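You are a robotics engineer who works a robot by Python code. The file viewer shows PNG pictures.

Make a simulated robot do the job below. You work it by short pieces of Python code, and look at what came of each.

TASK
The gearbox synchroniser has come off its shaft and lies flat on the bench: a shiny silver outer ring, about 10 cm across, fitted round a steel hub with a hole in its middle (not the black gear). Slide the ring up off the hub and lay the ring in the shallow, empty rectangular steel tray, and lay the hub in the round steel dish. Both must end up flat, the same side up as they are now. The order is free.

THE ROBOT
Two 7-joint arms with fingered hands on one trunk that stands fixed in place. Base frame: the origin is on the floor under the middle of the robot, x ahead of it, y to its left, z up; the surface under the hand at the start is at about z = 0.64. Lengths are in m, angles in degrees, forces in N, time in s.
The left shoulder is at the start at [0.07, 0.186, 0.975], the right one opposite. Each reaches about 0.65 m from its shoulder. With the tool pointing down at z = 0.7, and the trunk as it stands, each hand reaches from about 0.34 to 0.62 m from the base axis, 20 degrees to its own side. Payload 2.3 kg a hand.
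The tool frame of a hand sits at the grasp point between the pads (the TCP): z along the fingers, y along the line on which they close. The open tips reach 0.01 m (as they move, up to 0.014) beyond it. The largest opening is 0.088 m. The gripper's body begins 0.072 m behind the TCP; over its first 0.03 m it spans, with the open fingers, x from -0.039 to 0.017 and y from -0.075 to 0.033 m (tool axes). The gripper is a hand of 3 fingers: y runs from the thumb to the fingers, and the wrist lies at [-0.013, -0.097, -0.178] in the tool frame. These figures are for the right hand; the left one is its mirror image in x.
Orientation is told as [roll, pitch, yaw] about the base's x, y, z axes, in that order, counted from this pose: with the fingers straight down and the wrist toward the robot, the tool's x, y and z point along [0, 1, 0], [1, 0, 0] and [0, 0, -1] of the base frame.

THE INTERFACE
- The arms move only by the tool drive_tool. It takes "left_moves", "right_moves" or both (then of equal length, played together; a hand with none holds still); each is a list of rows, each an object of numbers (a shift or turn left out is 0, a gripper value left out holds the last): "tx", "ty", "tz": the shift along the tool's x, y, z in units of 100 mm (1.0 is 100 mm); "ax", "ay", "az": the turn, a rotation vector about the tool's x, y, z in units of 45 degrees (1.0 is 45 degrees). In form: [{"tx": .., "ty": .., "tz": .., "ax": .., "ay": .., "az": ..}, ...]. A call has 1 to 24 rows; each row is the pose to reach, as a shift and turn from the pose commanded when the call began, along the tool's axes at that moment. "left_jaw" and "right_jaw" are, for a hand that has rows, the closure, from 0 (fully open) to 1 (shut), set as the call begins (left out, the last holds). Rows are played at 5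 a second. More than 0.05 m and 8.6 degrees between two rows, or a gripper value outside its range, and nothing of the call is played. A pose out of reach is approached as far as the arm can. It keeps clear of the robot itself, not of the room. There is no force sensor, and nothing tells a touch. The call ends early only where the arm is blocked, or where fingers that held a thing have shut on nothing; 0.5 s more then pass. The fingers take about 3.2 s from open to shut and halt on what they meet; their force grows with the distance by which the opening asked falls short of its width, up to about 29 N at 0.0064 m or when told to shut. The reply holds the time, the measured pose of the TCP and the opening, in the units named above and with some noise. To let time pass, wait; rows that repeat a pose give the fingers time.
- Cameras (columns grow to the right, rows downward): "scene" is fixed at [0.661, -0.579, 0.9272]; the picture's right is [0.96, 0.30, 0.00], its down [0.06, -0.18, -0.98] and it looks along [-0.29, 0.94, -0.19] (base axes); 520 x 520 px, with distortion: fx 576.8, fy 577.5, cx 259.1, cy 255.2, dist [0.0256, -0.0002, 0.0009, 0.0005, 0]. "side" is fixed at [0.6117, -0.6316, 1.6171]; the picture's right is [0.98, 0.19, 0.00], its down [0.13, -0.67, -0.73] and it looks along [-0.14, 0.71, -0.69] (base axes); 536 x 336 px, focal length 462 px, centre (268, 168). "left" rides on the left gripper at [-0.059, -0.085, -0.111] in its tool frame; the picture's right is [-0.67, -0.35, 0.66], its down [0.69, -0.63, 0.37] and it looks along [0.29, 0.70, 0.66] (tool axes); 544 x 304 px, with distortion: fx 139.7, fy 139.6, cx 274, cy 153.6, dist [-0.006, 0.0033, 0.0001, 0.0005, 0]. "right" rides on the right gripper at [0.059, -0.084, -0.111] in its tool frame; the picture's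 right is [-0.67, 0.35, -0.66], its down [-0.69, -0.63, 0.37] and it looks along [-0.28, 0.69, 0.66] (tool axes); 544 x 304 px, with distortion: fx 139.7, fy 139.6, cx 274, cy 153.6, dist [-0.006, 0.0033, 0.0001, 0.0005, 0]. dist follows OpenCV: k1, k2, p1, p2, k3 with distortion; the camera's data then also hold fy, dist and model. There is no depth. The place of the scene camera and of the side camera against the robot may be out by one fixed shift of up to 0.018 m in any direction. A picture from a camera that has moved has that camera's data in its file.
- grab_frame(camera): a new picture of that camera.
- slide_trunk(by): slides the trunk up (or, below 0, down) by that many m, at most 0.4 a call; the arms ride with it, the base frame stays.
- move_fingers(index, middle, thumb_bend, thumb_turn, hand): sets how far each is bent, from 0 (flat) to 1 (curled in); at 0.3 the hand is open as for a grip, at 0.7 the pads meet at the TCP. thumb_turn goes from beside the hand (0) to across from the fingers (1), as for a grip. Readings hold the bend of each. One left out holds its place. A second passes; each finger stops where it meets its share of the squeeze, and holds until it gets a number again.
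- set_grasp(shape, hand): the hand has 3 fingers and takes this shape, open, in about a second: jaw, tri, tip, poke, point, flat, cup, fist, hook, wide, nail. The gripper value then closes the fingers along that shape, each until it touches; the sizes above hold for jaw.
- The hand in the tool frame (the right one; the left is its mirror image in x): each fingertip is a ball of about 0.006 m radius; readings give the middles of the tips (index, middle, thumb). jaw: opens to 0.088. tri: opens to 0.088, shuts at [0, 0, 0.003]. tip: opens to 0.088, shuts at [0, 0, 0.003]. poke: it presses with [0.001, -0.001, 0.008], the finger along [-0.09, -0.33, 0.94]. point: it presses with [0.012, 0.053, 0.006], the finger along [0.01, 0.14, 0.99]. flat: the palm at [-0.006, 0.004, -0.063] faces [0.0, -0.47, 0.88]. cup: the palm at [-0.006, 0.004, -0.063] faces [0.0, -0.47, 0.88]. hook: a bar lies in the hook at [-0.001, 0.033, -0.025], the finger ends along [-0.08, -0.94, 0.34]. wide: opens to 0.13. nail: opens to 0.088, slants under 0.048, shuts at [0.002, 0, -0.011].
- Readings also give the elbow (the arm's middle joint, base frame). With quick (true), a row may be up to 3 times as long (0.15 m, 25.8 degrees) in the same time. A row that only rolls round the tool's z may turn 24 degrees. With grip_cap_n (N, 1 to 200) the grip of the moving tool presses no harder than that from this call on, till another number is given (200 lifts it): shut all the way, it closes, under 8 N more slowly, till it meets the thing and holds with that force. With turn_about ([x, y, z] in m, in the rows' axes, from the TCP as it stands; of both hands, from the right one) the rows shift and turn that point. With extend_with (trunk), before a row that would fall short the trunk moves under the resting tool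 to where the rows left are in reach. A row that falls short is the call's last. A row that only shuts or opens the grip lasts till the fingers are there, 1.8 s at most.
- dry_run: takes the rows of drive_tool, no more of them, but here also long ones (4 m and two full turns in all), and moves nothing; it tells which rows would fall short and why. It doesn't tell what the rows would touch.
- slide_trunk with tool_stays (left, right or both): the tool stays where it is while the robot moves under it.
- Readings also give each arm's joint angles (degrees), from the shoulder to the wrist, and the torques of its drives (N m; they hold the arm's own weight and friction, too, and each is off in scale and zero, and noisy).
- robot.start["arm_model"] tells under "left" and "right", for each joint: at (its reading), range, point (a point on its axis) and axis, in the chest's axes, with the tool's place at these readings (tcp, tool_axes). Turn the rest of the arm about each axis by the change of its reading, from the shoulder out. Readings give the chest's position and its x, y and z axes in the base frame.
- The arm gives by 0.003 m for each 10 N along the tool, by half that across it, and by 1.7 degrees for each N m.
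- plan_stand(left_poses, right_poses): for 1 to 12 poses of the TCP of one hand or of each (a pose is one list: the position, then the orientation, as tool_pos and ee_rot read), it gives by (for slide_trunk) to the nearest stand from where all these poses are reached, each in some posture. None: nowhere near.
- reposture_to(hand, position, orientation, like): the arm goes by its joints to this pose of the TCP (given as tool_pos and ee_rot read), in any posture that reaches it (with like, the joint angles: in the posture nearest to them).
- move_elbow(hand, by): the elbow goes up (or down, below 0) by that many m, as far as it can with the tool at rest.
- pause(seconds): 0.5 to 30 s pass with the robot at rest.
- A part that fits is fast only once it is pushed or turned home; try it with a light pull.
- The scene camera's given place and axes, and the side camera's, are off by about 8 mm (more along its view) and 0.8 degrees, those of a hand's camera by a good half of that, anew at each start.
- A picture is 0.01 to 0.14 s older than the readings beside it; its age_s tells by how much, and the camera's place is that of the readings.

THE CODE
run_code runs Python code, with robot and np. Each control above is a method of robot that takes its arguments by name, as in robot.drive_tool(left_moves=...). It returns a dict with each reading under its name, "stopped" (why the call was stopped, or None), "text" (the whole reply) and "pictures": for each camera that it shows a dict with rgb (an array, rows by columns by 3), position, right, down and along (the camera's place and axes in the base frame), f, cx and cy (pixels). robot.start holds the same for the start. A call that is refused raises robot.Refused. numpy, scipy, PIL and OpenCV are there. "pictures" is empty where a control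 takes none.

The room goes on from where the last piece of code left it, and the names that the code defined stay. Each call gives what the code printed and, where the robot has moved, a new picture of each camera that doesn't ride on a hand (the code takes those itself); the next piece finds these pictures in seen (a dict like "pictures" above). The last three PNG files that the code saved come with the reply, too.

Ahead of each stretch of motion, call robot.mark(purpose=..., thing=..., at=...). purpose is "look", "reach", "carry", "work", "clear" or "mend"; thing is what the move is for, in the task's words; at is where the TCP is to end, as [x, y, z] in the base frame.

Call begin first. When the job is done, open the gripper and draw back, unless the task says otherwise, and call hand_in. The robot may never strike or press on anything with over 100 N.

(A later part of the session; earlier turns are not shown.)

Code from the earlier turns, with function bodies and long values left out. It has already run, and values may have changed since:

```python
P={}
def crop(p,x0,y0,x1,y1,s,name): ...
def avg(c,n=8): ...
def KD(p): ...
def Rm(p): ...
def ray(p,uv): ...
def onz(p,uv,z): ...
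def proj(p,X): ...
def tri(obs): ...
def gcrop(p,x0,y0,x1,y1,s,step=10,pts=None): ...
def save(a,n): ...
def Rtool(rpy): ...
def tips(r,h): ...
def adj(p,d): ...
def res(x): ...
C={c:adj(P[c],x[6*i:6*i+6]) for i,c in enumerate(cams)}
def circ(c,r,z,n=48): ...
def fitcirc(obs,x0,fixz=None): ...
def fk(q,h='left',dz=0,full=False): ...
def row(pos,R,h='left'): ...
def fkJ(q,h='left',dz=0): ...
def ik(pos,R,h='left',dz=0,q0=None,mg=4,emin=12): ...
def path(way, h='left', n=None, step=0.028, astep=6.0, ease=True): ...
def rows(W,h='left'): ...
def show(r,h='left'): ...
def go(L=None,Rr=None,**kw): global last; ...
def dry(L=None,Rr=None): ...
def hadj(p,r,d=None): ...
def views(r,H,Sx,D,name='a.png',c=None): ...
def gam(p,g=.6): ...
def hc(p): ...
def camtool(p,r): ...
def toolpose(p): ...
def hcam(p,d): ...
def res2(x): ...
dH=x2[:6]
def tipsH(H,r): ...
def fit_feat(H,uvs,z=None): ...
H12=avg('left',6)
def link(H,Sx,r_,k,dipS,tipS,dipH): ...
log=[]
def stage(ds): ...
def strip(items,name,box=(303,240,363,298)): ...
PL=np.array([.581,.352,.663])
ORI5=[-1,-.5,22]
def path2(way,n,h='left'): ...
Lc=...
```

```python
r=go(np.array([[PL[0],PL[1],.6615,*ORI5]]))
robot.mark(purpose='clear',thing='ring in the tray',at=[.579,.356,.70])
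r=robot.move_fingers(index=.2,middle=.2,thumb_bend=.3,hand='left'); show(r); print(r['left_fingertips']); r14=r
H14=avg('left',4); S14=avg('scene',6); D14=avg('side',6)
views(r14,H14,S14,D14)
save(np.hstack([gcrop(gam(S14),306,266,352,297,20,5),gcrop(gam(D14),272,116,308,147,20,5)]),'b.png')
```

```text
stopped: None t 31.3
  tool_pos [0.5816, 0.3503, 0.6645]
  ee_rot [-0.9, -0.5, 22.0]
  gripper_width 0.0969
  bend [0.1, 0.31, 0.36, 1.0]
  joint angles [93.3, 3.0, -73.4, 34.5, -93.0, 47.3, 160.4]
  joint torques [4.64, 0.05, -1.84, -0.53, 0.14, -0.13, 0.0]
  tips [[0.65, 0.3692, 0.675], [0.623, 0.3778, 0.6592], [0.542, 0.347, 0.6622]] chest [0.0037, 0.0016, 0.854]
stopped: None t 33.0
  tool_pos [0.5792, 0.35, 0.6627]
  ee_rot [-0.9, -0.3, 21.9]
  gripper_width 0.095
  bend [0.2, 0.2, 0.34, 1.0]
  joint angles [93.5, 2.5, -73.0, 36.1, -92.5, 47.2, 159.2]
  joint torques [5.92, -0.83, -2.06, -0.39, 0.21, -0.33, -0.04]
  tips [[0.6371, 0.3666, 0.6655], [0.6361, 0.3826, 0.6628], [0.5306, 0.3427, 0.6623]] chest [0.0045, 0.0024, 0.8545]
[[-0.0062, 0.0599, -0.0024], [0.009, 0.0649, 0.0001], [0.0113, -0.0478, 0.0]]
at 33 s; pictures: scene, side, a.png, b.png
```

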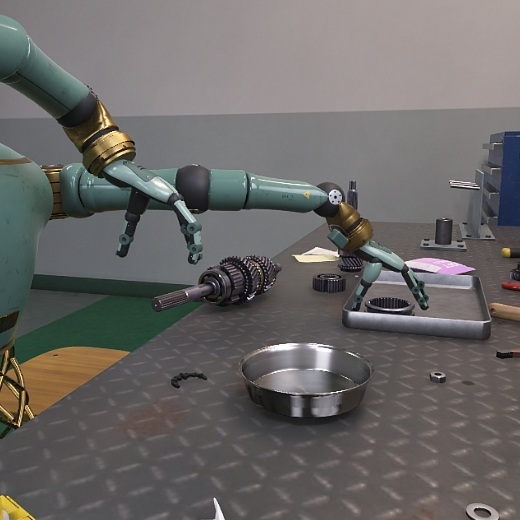

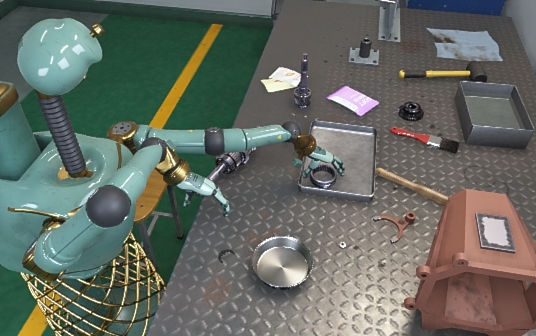

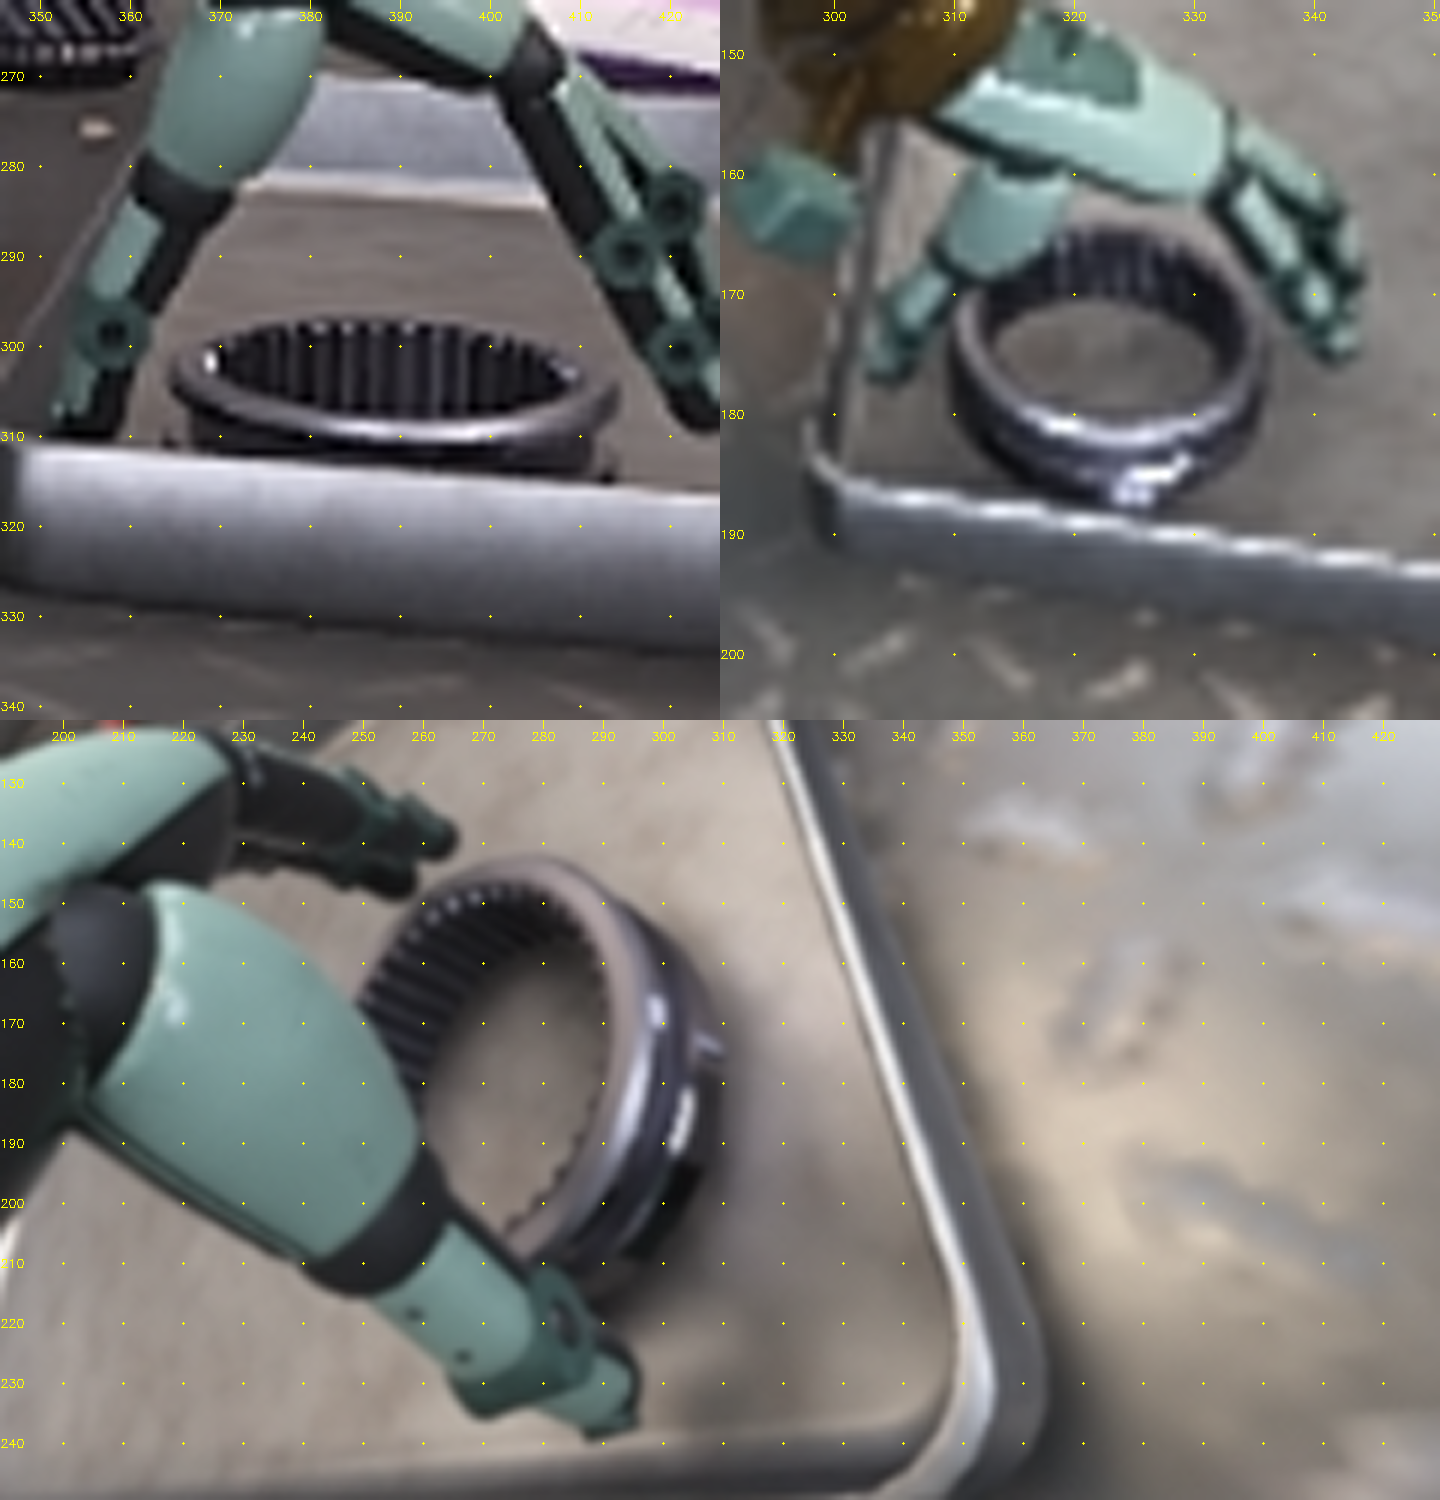

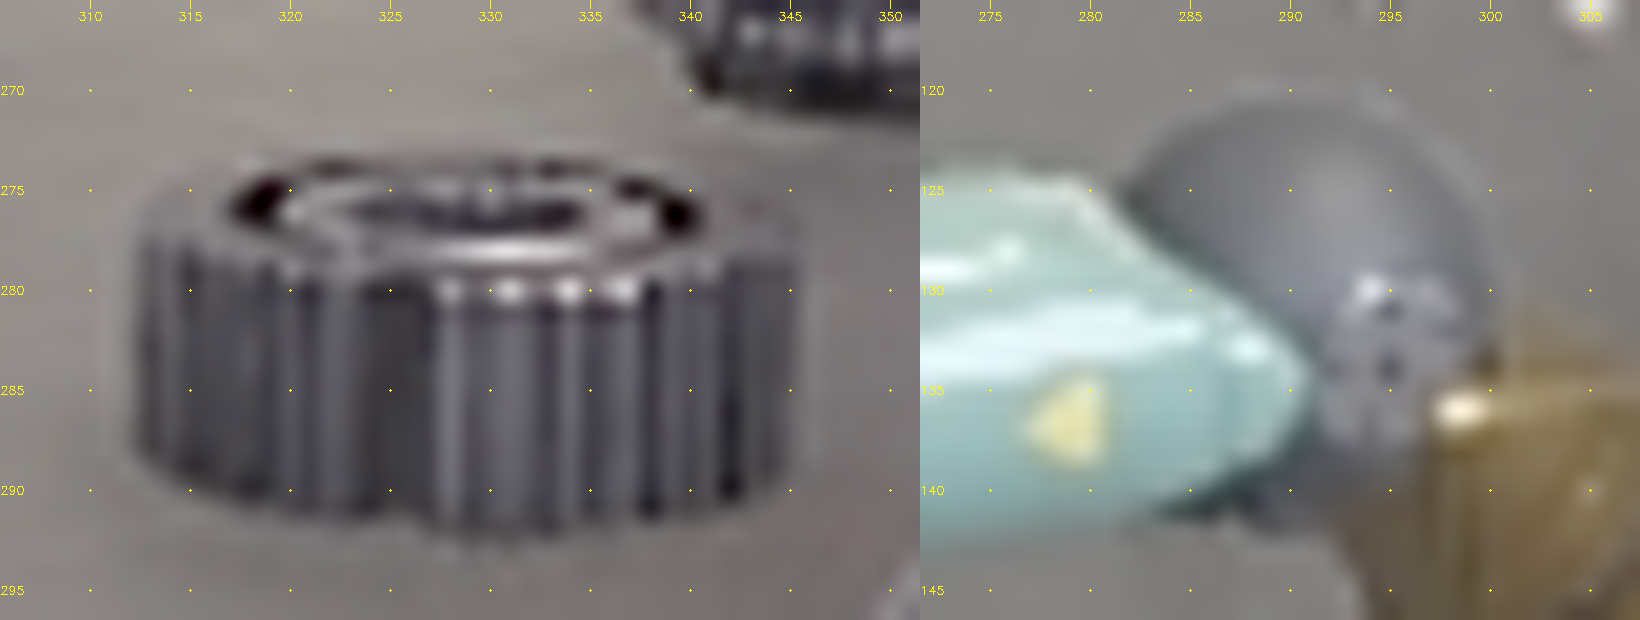

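```python
HC=onz(C['scene'],(328.7,276.2),.663); print(HC)
Hl=log[2][1]; print(onz(hcam(Hl,dH),(277.3,182.5),.664), fit_feat(H12,[(264.6,175.5),(284,185.5),(265.3,151.8)],.664))
HC=np.array([.4507,.5445])
ORI6=[0,-1,46]; R=Rtool(ORI6)
G4=np.r_[HC-(R@[.001,.004,0])[:2]+[.0008,.0012],.657]; print(G4)
La=np.array([[PL[0],PL[1],z,*ORI5] for z in (.668,.682)]+[[.579,.356,.70,*ORI5]])
r=go(La)
Lb=path2([[.53,.435,.722,0,-1,32],[.463,.524,.715,0,-1,44],[*G4[:2],.688,*ORI6]],11)
Rb=path2([[.33,-.18,.80,0,0,0]],11,'right')
if dry(Lb,Rb):
    robot.mark(purpose='reach',thing='hub',at=G4.tolist())
    r=go(Lb,Rb,left_jaw=0); r15=r; print(r['text'])
    H15=avg('left',6); S15=avg('scene',6); D15=avg('side',6)
    views(r15,H15,S15,D15,c=[.451,.544,.675])
    save(gcrop(gam(H15),240,130,345,240,11,10,proj(hcam(H15,dH),np.vstack([tipsH(H15,r15),circ(HC,.0337,.664),circ(HC,.0337,.641)]))),'b.png')
```

```text
[0.4494 0.5448 0.663 ]
[0.4504 0.5455 0.664 ] (array([ 0.4515,  0.5476,  0.664 , -1.6008]), array([-0.4,  0.4,  0.1, -0.1,  0.2, -0.3]))
[0.4494 0.5421 0.657 ]
stopped: None t 34.1
  tool_pos [0.5772, 0.3563, 0.699]
  ee_rot [-0.9, -0.3, 21.9]
  gripper_width 0.095
  bend [0.2, 0.2, 0.34, 1.0]
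  joint angles [98.5, 2.4, -74.7, 37.3, -94.2, 51.9, 159.2]
  joint torques [5.33, -0.78, -2.33, -0.66, 0.18, -0.29, 0.0]
  tips [[0.6351, 0.3729, 0.7018], [0.6341, 0.3889, 0.6991], [0.5286, 0.349, 0.6986]] chest [0.0045, 0.0024, 0.8545]
every row is in reach
left fingertips at the last pose, as now bent (base frame): [[0.494, 0.58, 0.693], [0.487, 0.594, 0.69], [0.407, 0.514, 0.688]]
right fingertips at the last pose, as now bent (base frame): [[0.379, -0.175, 0.797], [0.38, -0.189, 0.796], [0.28, -0.18, 0.798]]
stopped: None t 37.7
  tool_pos [0.4485, 0.5412, 0.6894]
  ee_rot [-0.1, -0.8, 46.0]
  gripper_width 0.0806
  bend [0.31, 0.3, 0.35, 0.97]
  joint angles [101.2, 20.7, -75.2, 52.2, -90.0, 48.3, 147.2]
  joint torques [4.42, -1.79, -3.23, -0.86, 0.16, -0.17, 0.0]
  tips [[0.4862, 0.5727, 0.6876], [0.4764, 0.5831, 0.6874], [0.4137, 0.5046, 0.6875]] chest [0.0037, 0.0015, 0.854]
clock: 37.7
left_tool_pos: [0.4485, 0.5412, 0.6894]
left_ee_rot: [-0.1, -0.8, 46.0]
left_gripper_width: 0.0806
left_shape: jaw
left_bend: [0.31, 0.3, 0.35, 0.97]
left_fingertips: [[-0.0052, 0.0488, 0.0025], [0.009, 0.0495, 0.0027], [-0.0004, -0.0505, 0.0012]]
left_joint angles: [101.2, 20.7, -75.2, 52.2, -90.0, 48.3, 147.2]
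left_joint torques: [4.42, -1.79, -3.23, -0.86, 0.16, -0.17, 0.0]
left_elbow: [0.2741, 0.2863, 0.889]
right_tool_pos: [0.3294, -0.1801, 0.7989]
right_ee_rot: [-0.1, 0.0, 0.1]
right_gripper_width: 0.0881
right_shape: jaw
right_bend: [0.3, 0.3, 0.3, 0.97]
right_fingertips: [[0.0051, 0.0495, 0.0018], [-0.0095, 0.0499, 0.0029], [-0.001, -0.0506, 0.0009]]
right_joint angles: [143.2, 65.3, 72.8, 138.0, 92.6, 83.4, -108.6]
right_joint torques: [3.03, -2.04, 2.18, -1.41, -0.32, -0.15, 0.03]
right_elbow: [0.1443, -0.383, 0.9429]
left joints allow a turn about the tool's z of: [30.0, -10.0]
right joints allow a turn about the tool's z of: [310.0, -40.0]
trunk travel left (down, up): [-0.413, 0.427]
chest position: [0.0037, 0.0015, 0.854]
chest axes: [[1.0, 0.0, -0.0043], [0.0, 1.0, -0.001], [0.0043, 0.001, 1.0]]
at 41 s; pictures: scene, side, a.png, b.png
```

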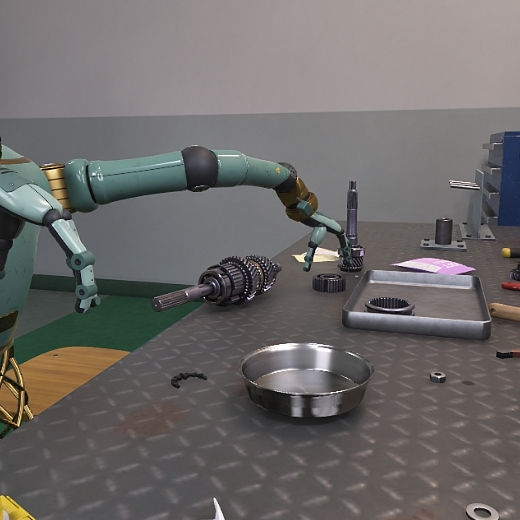

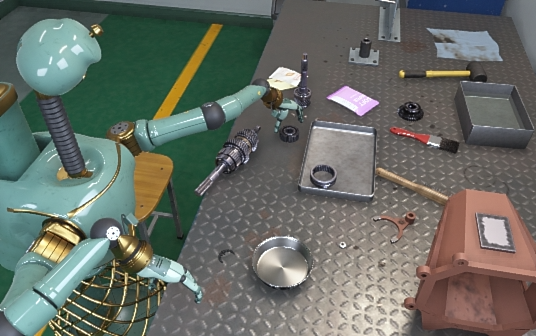

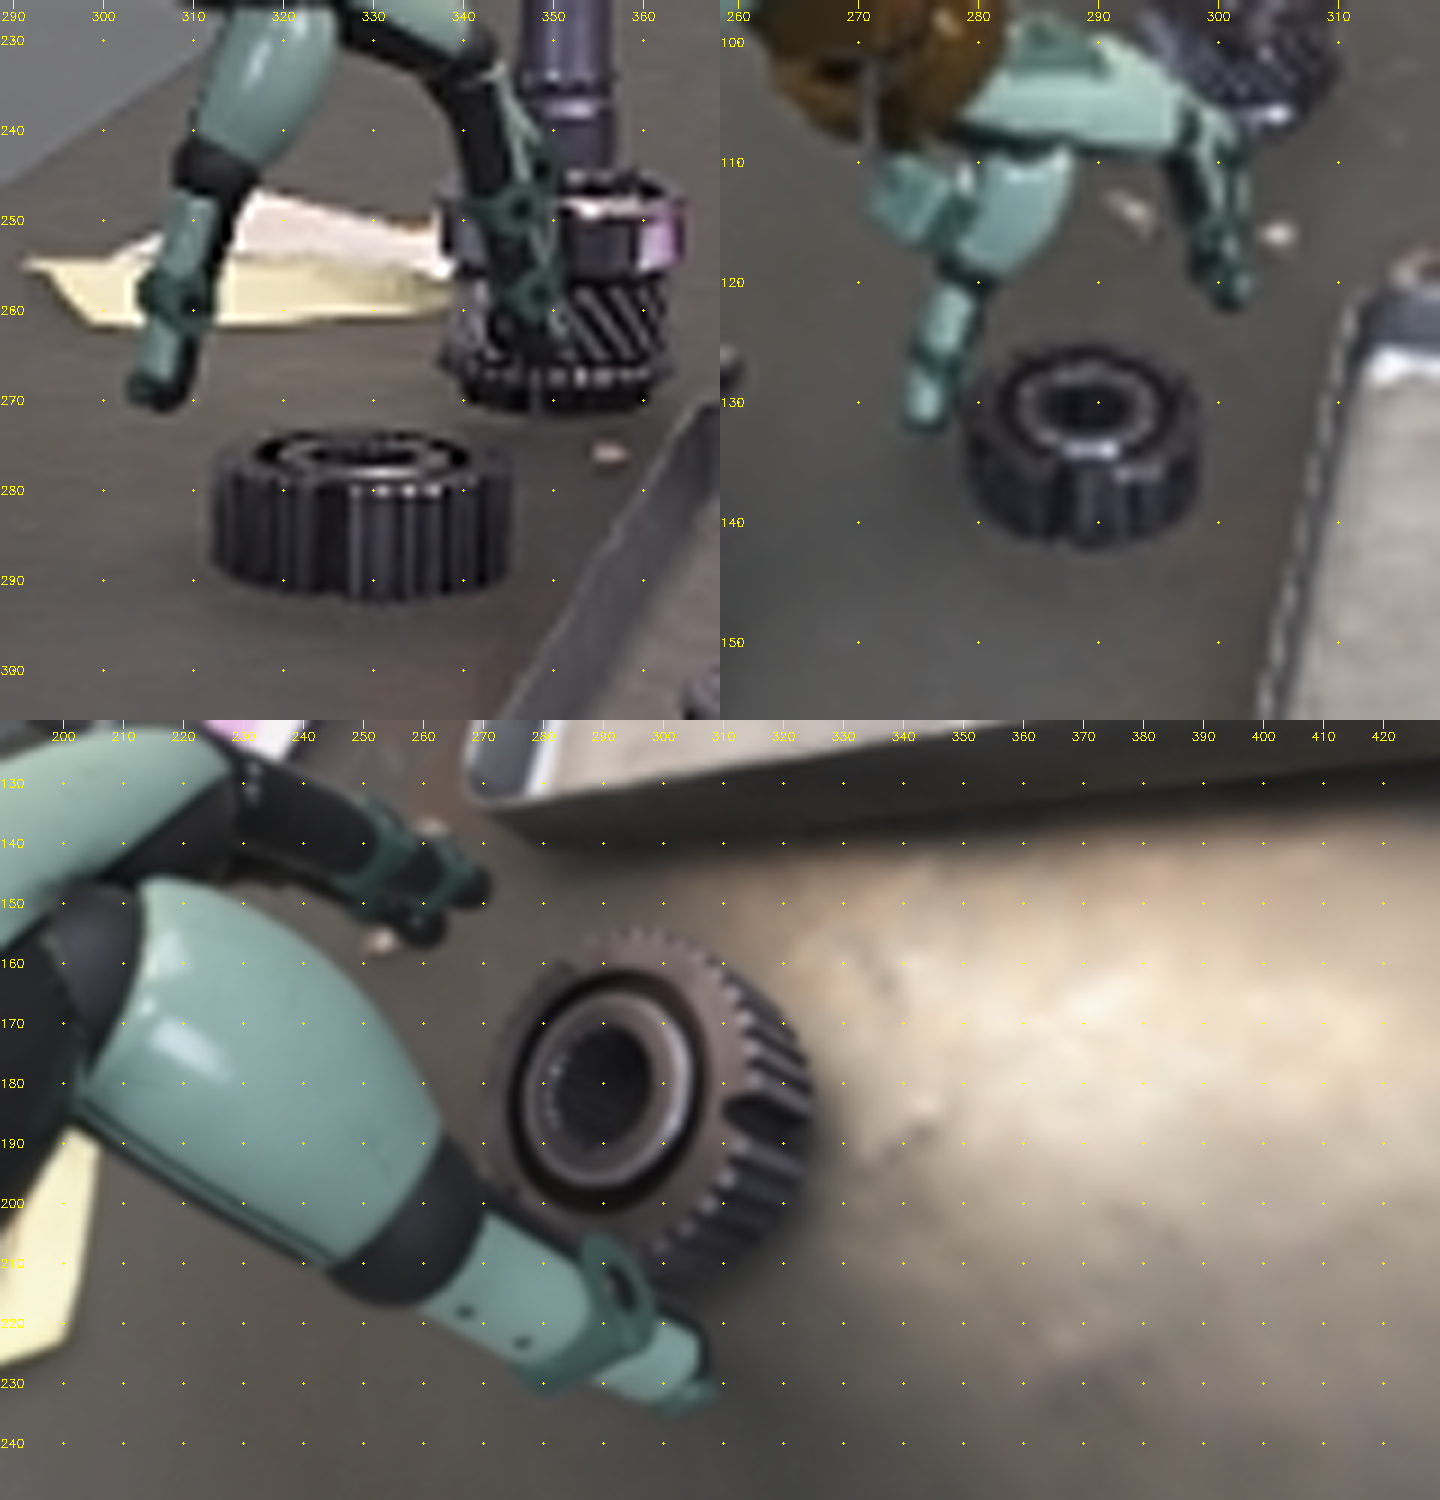

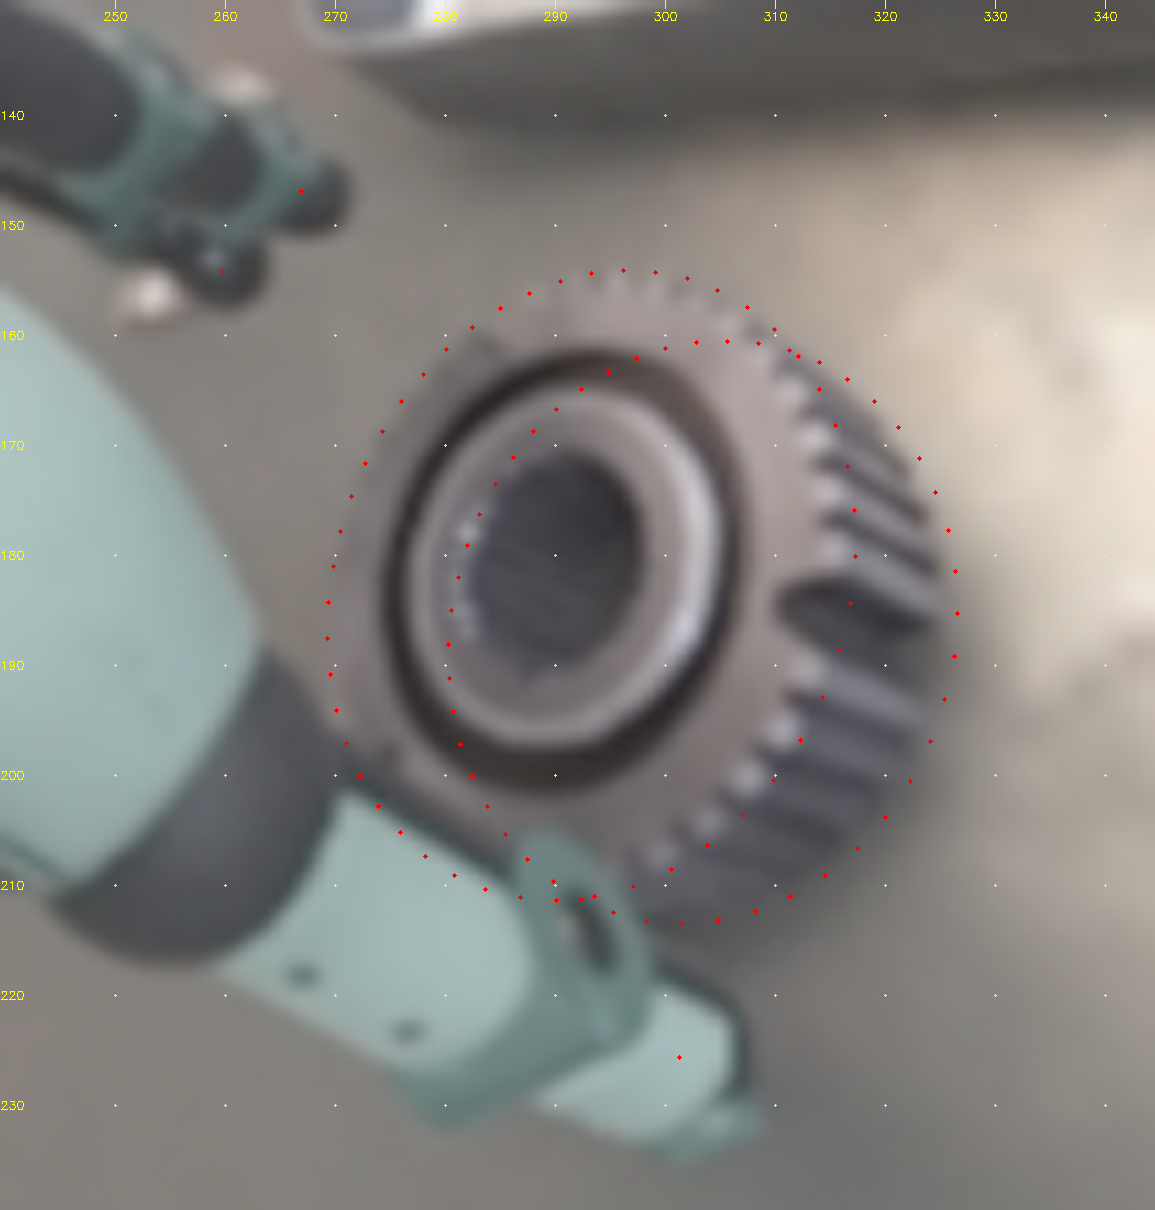

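```python
r=go(np.array([[*G4[:2],z,*ORI6] for z in (.677,.666,.659,G4[2])]))
r=go(np.array([[*G4,*ORI6]]),left_jaw=1,grip_cap_n=200); r16=r; print(r['left_fingertips'])
H16=avg('left',4); S16=avg('scene',6); D16=avg('side',4)
views(r16,H16,S16,D16)
DC=np.array([.5175,.0225])
for yaw in (-10,-20,-30):
    print(yaw)
    dry(np.array([[*G4[:2],.68,*ORI6],[.455,.40,.69,0,-1,28],[.47,.2,.70,0,-1,0],[.50,.09,.715,0,-1,yaw*.7],[*DC,.712,0,-1,yaw],[*DC,.66,0,-1,yaw]]))
```

```text
stopped: None t 44.3
  tool_pos [0.4489, 0.541, 0.6575]
  ee_rot [-0.1, -0.8, 46.0]
  gripper_width 0.0806
  bend [0.31, 0.3, 0.35, 0.97]
  joint angles [96.8, 21.5, -71.9, 51.3, -87.0, 44.6, 145.5]
  joint torques [4.86, -1.4, -2.92, -0.42, 0.25, -0.26, -0.03]
  tips [[0.4866, 0.5725, 0.6557], [0.4768, 0.5829, 0.6555], [0.4141, 0.5044, 0.6556]] chest [0.0037, 0.0016, 0.854]
stopped: None t 46.3
  tool_pos [0.4486, 0.5423, 0.6585]
  ee_rot [-0.2, -0.8, 45.9]
  gripper_width 0.0542
  bend [0.39, 0.42, 0.52, 0.99]
  joint angles [96.8, 21.5, -71.9, 51.1, -87.2, 44.8, 145.7]
  joint torques [4.32, -0.87, -2.27, -0.68, 0.39, -0.17, 0.0]
  tips [[0.4795, 0.567, 0.6543], [0.4666, 0.576, 0.6561], [0.4247, 0.519, 0.6551]] chest [0.0032, 0.0013, 0.854]
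[[-0.005, 0.0392, 0.0048], [0.0105, 0.0367, 0.0029], [0.0009, -0.0334, 0.0029]]
-10
left hand would fall short: row 5, 6 (row 5: the arm would meet the robot's body; short by 0.056 m and 3.0 degrees; another posture of the arm reaches the last pose; with extend_with the robot looks for a place from which the rows are in reach)
left fingertips at the last pose, as now bent (base frame): [[0.554, 0.009, 0.656], [0.555, 0.024, 0.658], [0.484, 0.027, 0.657]]
-20
every row is in reach
left fingertips at the last pose, as now bent (base frame): [[0.551, 0.003, 0.656], [0.555, 0.018, 0.658], [0.485, 0.032, 0.657]]
-30
every row is in reach
left fingertips at the last pose, as now bent (base frame): [[0.548, -0.003, 0.656], [0.553, 0.011, 0.658], [0.488, 0.038, 0.657]]
at 46 s; pictures: scene, side, a.png
```

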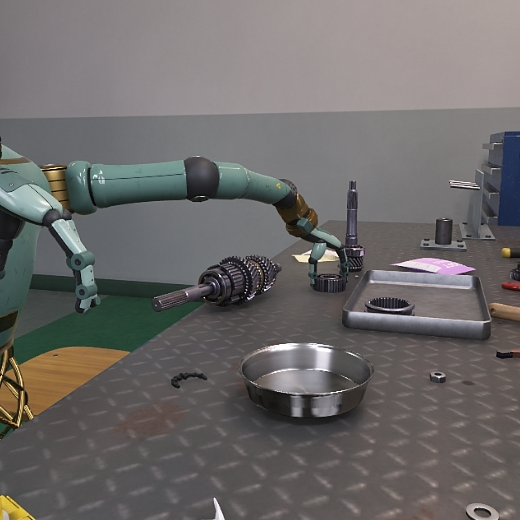

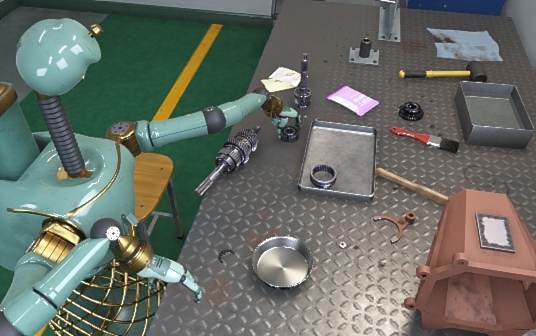

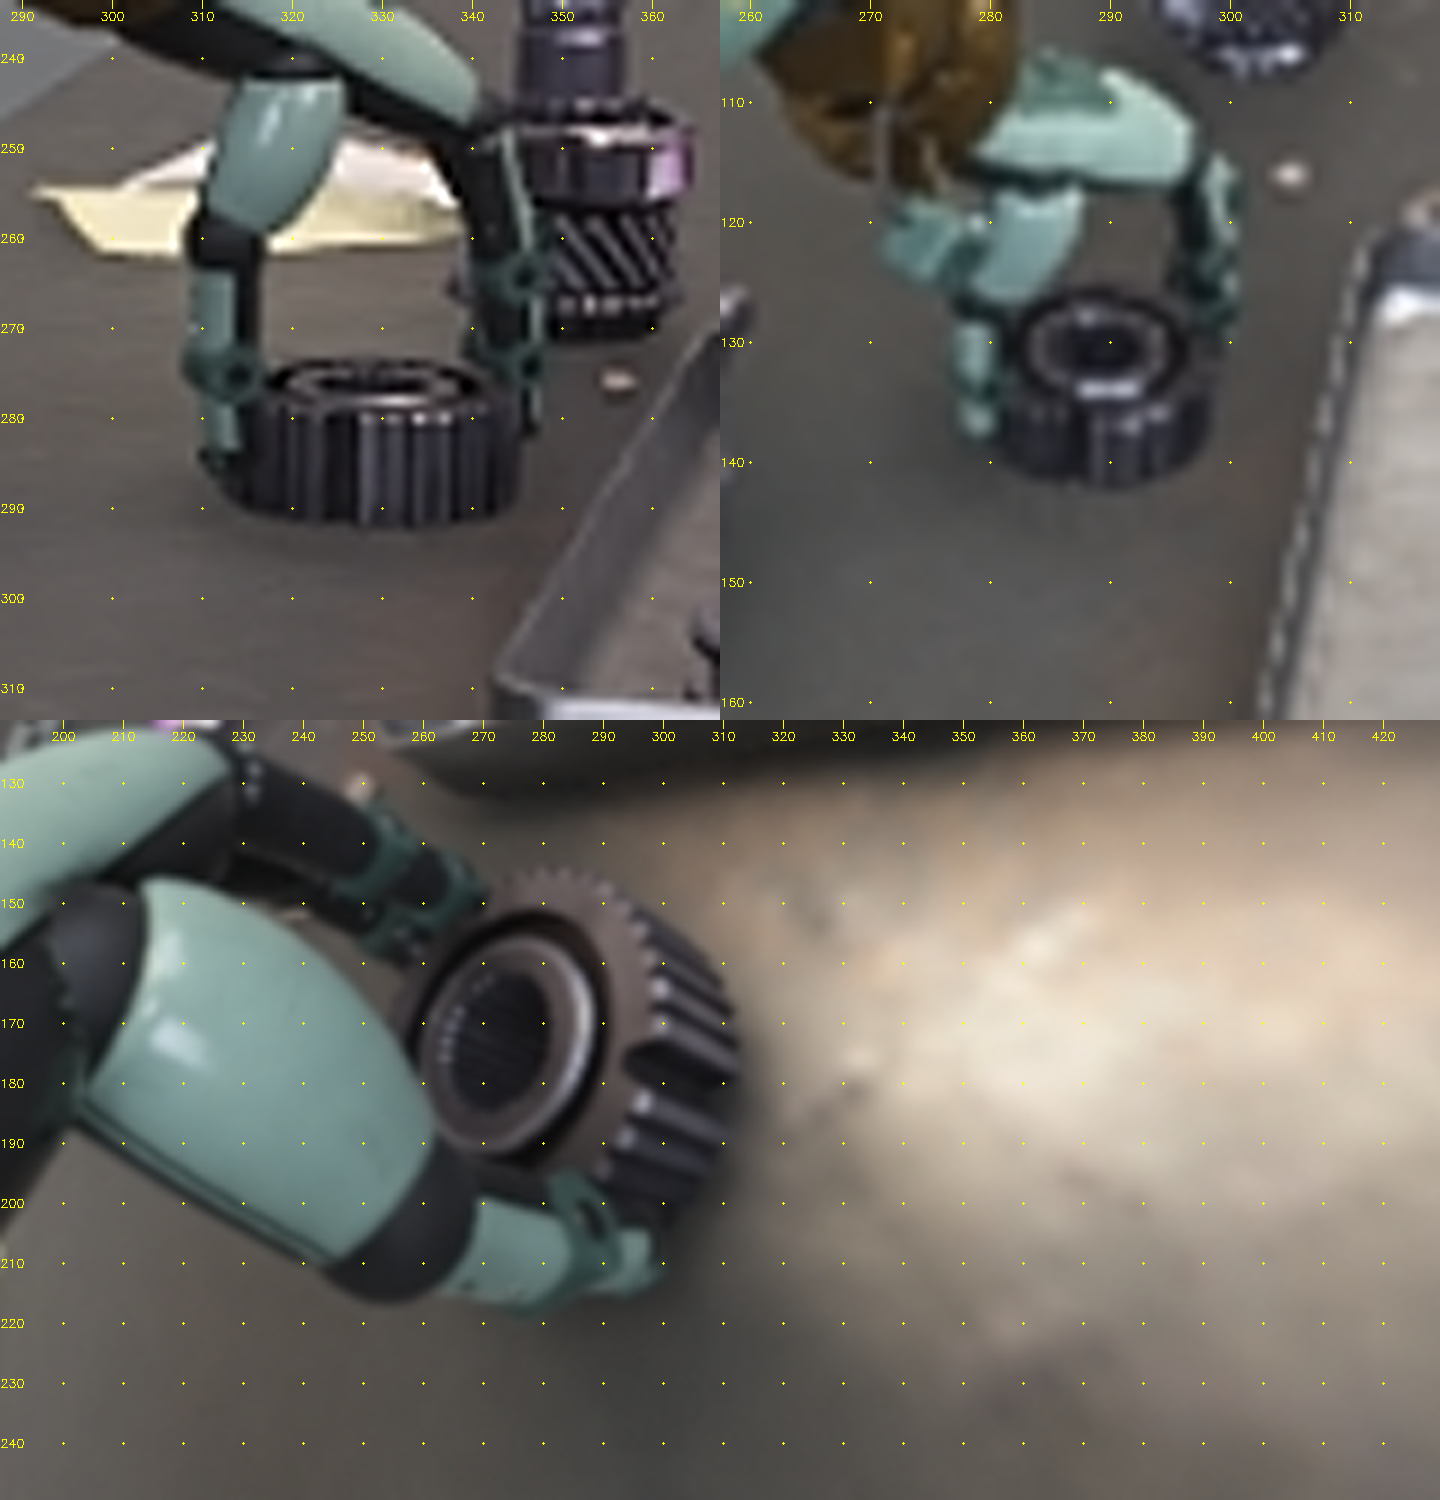

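```python
robot.mark(purpose='carry',thing='hub to the round steel dish',at=[.515,.023,.66])
r=go(np.array([[*G4[:2],G4[2]+d,*ORI6] for d in (.002,.005,.008,.011)])); r17=r; print(r['left_fingertips'])
H17=avg('left',4); S17=avg('scene',6)
strip([(r16,H16,S16),(r17,H17,S17)],'a.png',box=(298,240,358,298))
```

```text
stopped: None t 47.5
  tool_pos [0.4487, 0.5414, 0.6682]
  ee_rot [-0.1, -0.8, 46.0]
  gripper_width 0.0533
  bend [0.39, 0.42, 0.53, 0.99]
  joint angles [98.7, 20.7, -73.1, 52.5, -88.0, 45.9, 145.7]
  joint torques [5.74, -0.81, -4.24, -1.38, 0.5, -0.52, 0.04]
  tips [[0.4796, 0.5662, 0.664], [0.4667, 0.5751, 0.6658], [0.4249, 0.518, 0.6648]] chest [0.004, 0.0005, 0.855]
[[-0.005, 0.0392, 0.0048], [0.0105, 0.0367, 0.0029], [0.0009, -0.0334, 0.0029]]
at 48 s; pictures: scene, side, a.png
```

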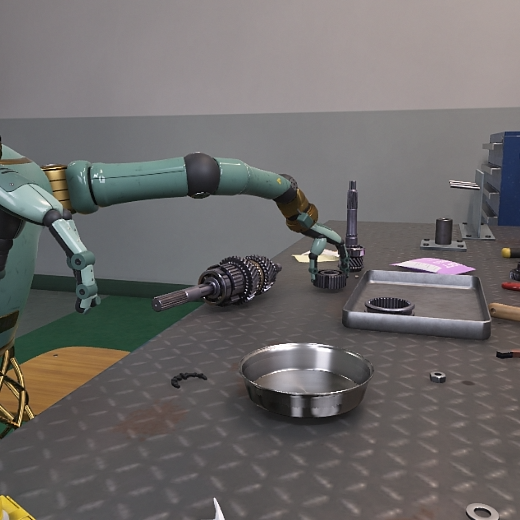

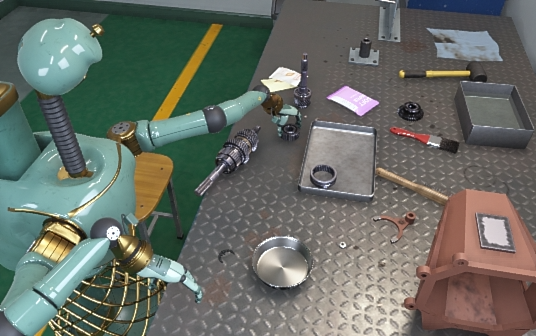

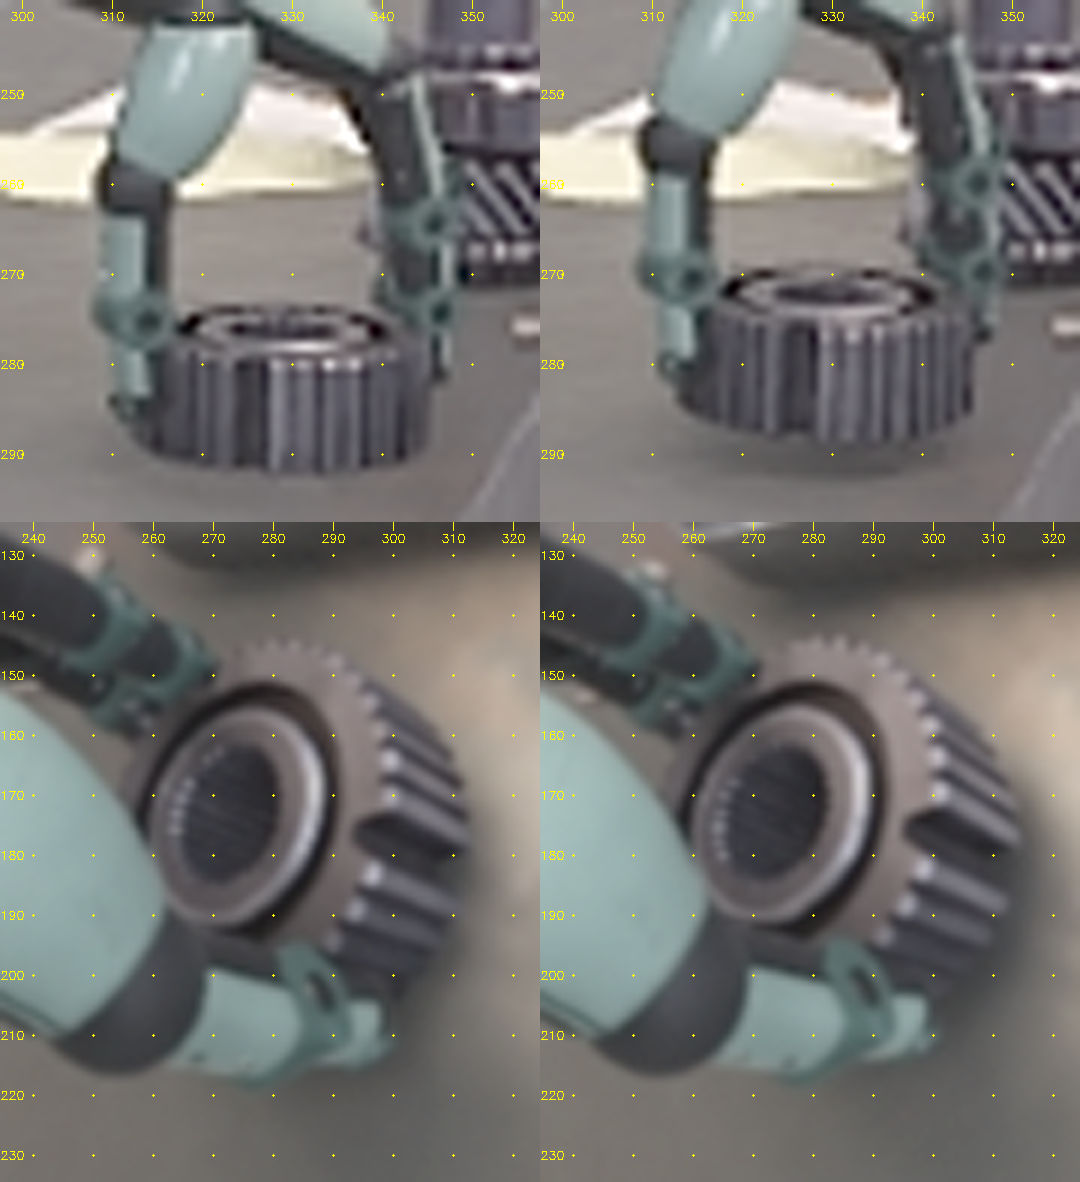

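```python
ORI7=[0,-1,-27]
D4_=DC-(Rtool(ORI7)@[.001,.003,0])[:2]; print(D4_)
way=[[.451,.51,.679,0,-1,42],[.455,.33,.682,0,-1,17],[.478,.19,.700,0,-1,-7],[.494,.13,.714,0,-1,-15],[.511,.045,.716,0,-1,-25],[*D4_,.705,*ORI7],[*D4_,.680,*ORI7]]
Lall=path2(way,30); print(Lall)
ok=dry(np.vstack([Lall[1::2],[[*D4_,.66,*ORI7]]]))
if ok:
    r=go(Lall[:15]); r18=r; print(r['left_fingertips'])
    H18=avg('left',2); S18=avg('scene',2)
    save(np.hstack([gcrop(gam(h,.7),235,125,325,235,8,10) for h in (H17,H18)]),'a.png')
```

```text
[0.5144 0.023 ]
[[  0.4497   0.5382   0.6696   0.      -1.      45.5223]
 [  0.45     0.5317   0.6725   0.      -1.      44.7236]
 [  0.4505   0.5212   0.6768   0.      -1.      43.423 ]
 [  0.451    0.5092   0.679    0.      -1.      41.8955]
 [  0.4514   0.4957   0.6795   0.      -1.      40.1367]
 [  0.4518   0.4792   0.68     0.      -1.      37.9866]
 [  0.4522   0.4598   0.6803   0.      -1.      35.4238]
 [  0.4526   0.4388   0.6806   0.      -1.      32.613 ]
 [  0.4529   0.4177   0.6807   0.      -1.      29.7354]
 [  0.4533   0.3938   0.6809   0.      -1.      26.3936]
 [  0.4538   0.3685   0.6812   0.      -1.      22.7624]
 [  0.4545   0.3433   0.6816   0.      -1.      19.036 ]
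 [  0.4557   0.3185   0.6825   0.      -1.      15.1739]
 [  0.4584   0.2923   0.6845   0.      -1.      10.7195]
 [  0.4624   0.2663   0.6876   0.      -1.       6.0326]
 [  0.4673   0.2403   0.6915   0.      -1.       1.3417]
 [  0.4727   0.2146   0.6957   0.      -1.      -3.1248]
 [  0.4779   0.1904   0.6999   0.      -1.      -6.9419]
 [  0.4839   0.1667   0.706    0.      -1.     -10.2731]
 [  0.4906   0.1432   0.7123   0.      -1.     -13.3321]
 [  0.4962   0.1205   0.7144   0.      -1.     -16.1905]
 [  0.5006   0.0998   0.7151   0.      -1.     -18.7696]
 [  0.5048   0.0789   0.7156   0.      -1.     -21.2848]
 [  0.5084   0.0598   0.7159   0.      -1.     -23.4569]
 [  0.5112   0.044    0.716    0.      -1.     -25.1026]
 [  0.5136   0.0284   0.711    0.      -1.     -26.5245]
 [  0.5144   0.023    0.7032   0.      -1.     -27.    ]
 [  0.5144   0.023    0.6932   0.      -1.     -27.    ]
 [  0.5144   0.023    0.6852   0.      -1.     -27.    ]
 [  0.5144   0.023    0.68     0.      -1.     -27.    ]]
every row is in reach
left fingertips at the last pose, as now bent (base frame): [[0.546, -0.001, 0.656], [0.551, 0.014, 0.658], [0.484, 0.037, 0.657]]
stopped: None t 51.7
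  tool_pos [0.4617, 0.2646, 0.6897]
  ee_rot [0.1, -1.0, 6.0]
  gripper_width 0.0527
  bend [0.39, 0.41, 0.54, 1.0]
  joint angles [130.9, -18.5, -39.8, 107.6, -73.5, 38.9, 89.5]
  joint torques [5.32, -0.23, -3.66, -2.17, 0.79, -0.01, -0.02]
  tips [[0.5013, 0.2637, 0.6856], [0.4979, 0.2764, 0.6867], [0.4287, 0.262, 0.6863]] chest [0.0054, -0.0006, 0.8549]
[[-0.005, 0.0392, 0.0048], [0.0079, 0.0372, 0.0037], [0.0009, -0.0331, 0.0028]]
at 52 s; pictures: scene, side, a.png
```

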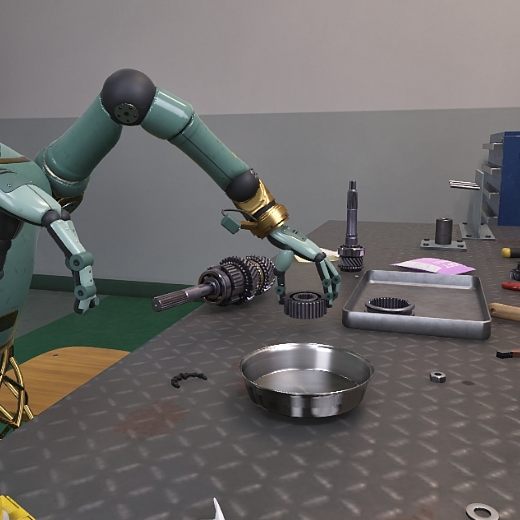

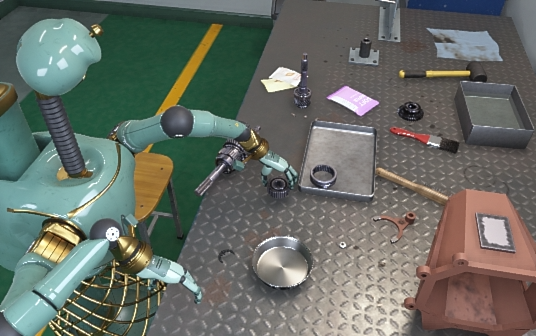

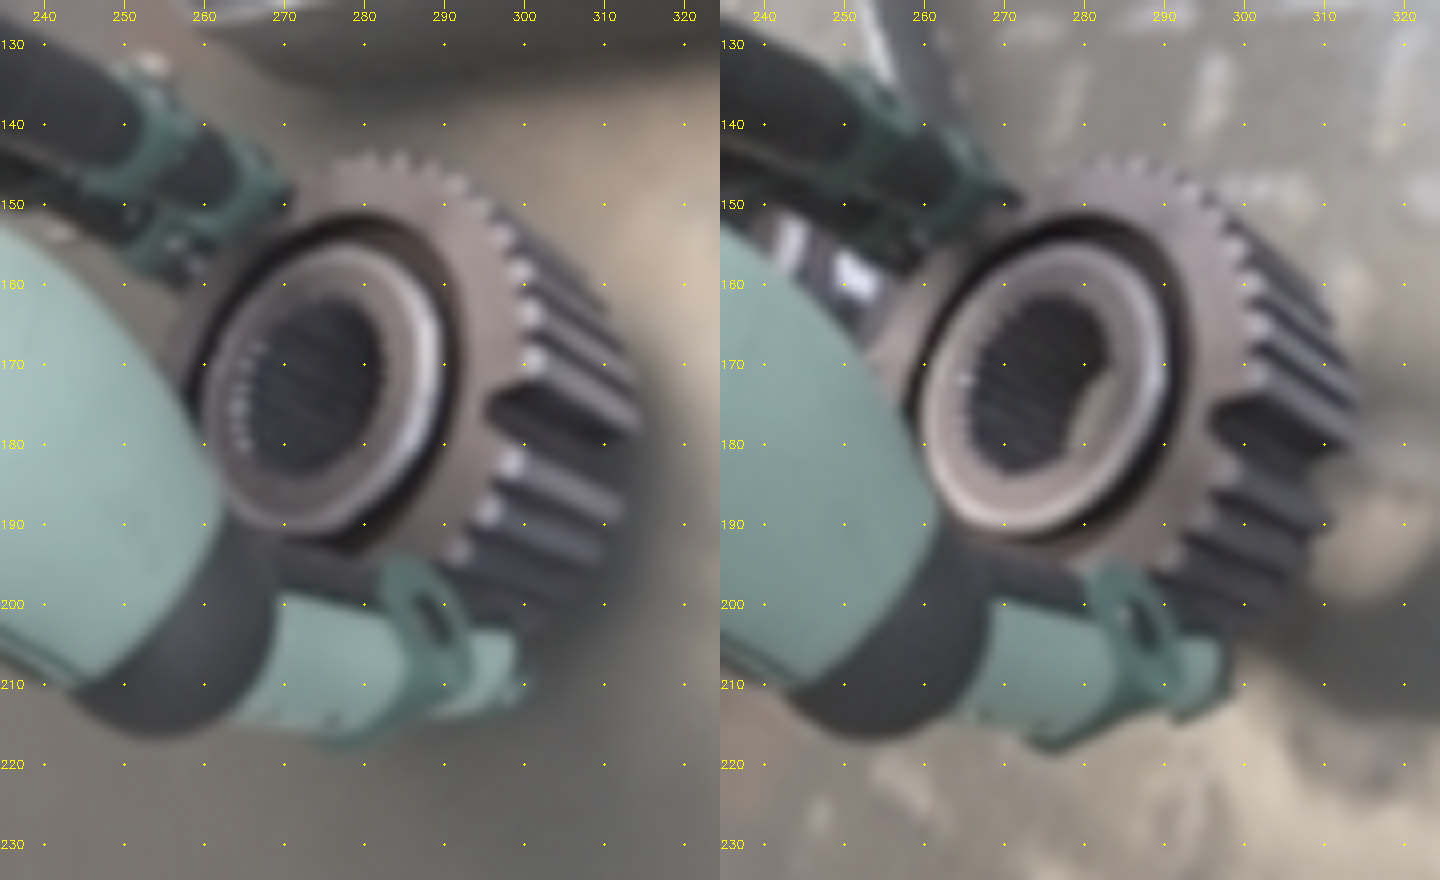

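```python
print(fitcirc([(C['scene'],[(303,368.7),(270,372.5),(345,377),(257,379),(325,369.8),(356,383)]),(C['side'],[(256.7,268),(307,267),(281,246),(262,254),(294,249)])],[.52,.02,.06,.645]))
for z in (.642,.646,.65,.654): print(z,onz(C['side'],(281.8,267),z))
Hd=hcam(P['left'],dH)
rimL=[(359,66),(370,49),(395,36),(413,31),(428,40),(423,56),(365,80)]
print(fitcirc([(C['scene'],[(238,366),(373.5,370),(303,342.5),(308,394.5),(270,346),(345,349.5),(270,390),(350,389)]),(C['side'],[(251.3,260),(313,263),(281,236),(283,286.7),(260,243.5),(304.5,279.5)]),(Hd,rimL[:5])],[.52,.02,.077,.68]))
c=[.518,.020]
pts=np.vstack([circ(c,.075,.6815),circ(c,.063,.650),circ(c,.06,.640,24)])
a=gcrop(gam(P['scene']),228,330,384,430,7,10,proj(C['scene'],pts)); b=gcrop(P['side'],247,228,317,298,10,10,proj(C['side'],pts))
save(np.hstack([a,b]),'a.png')
save(gcrop(H18,272,0,544,200,5,20,proj(hcam(H18,dH),pts)),'b.png')
```

```text
(array([0.5179, 0.0205, 0.0627, 0.6529]), array([-0.4,  0.2, -0.5, -0.2,  0.6,  0.3,  0.2, -0.2,  0.1, -0. , -0.1]))
0.642 [0.5167 0.0263 0.642 ]
0.646 [0.5171 0.0236 0.646 ]
0.65 [0.5175 0.0209 0.65  ]
0.654 [0.5179 0.0181 0.654 ]
(array([0.5181, 0.0188, 0.0749, 0.6819]), array([ 0.1,  0.4,  0.6,  0. ,  0.1, -0.5,  0.3, -0.2,  0.3,  0.1, -0.2,
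       -0.3, -0.1, -0. , -0.9,  0.6, -0.7,  0.5, -0.5]))
at 52 s; pictures: a.png, b.png
```

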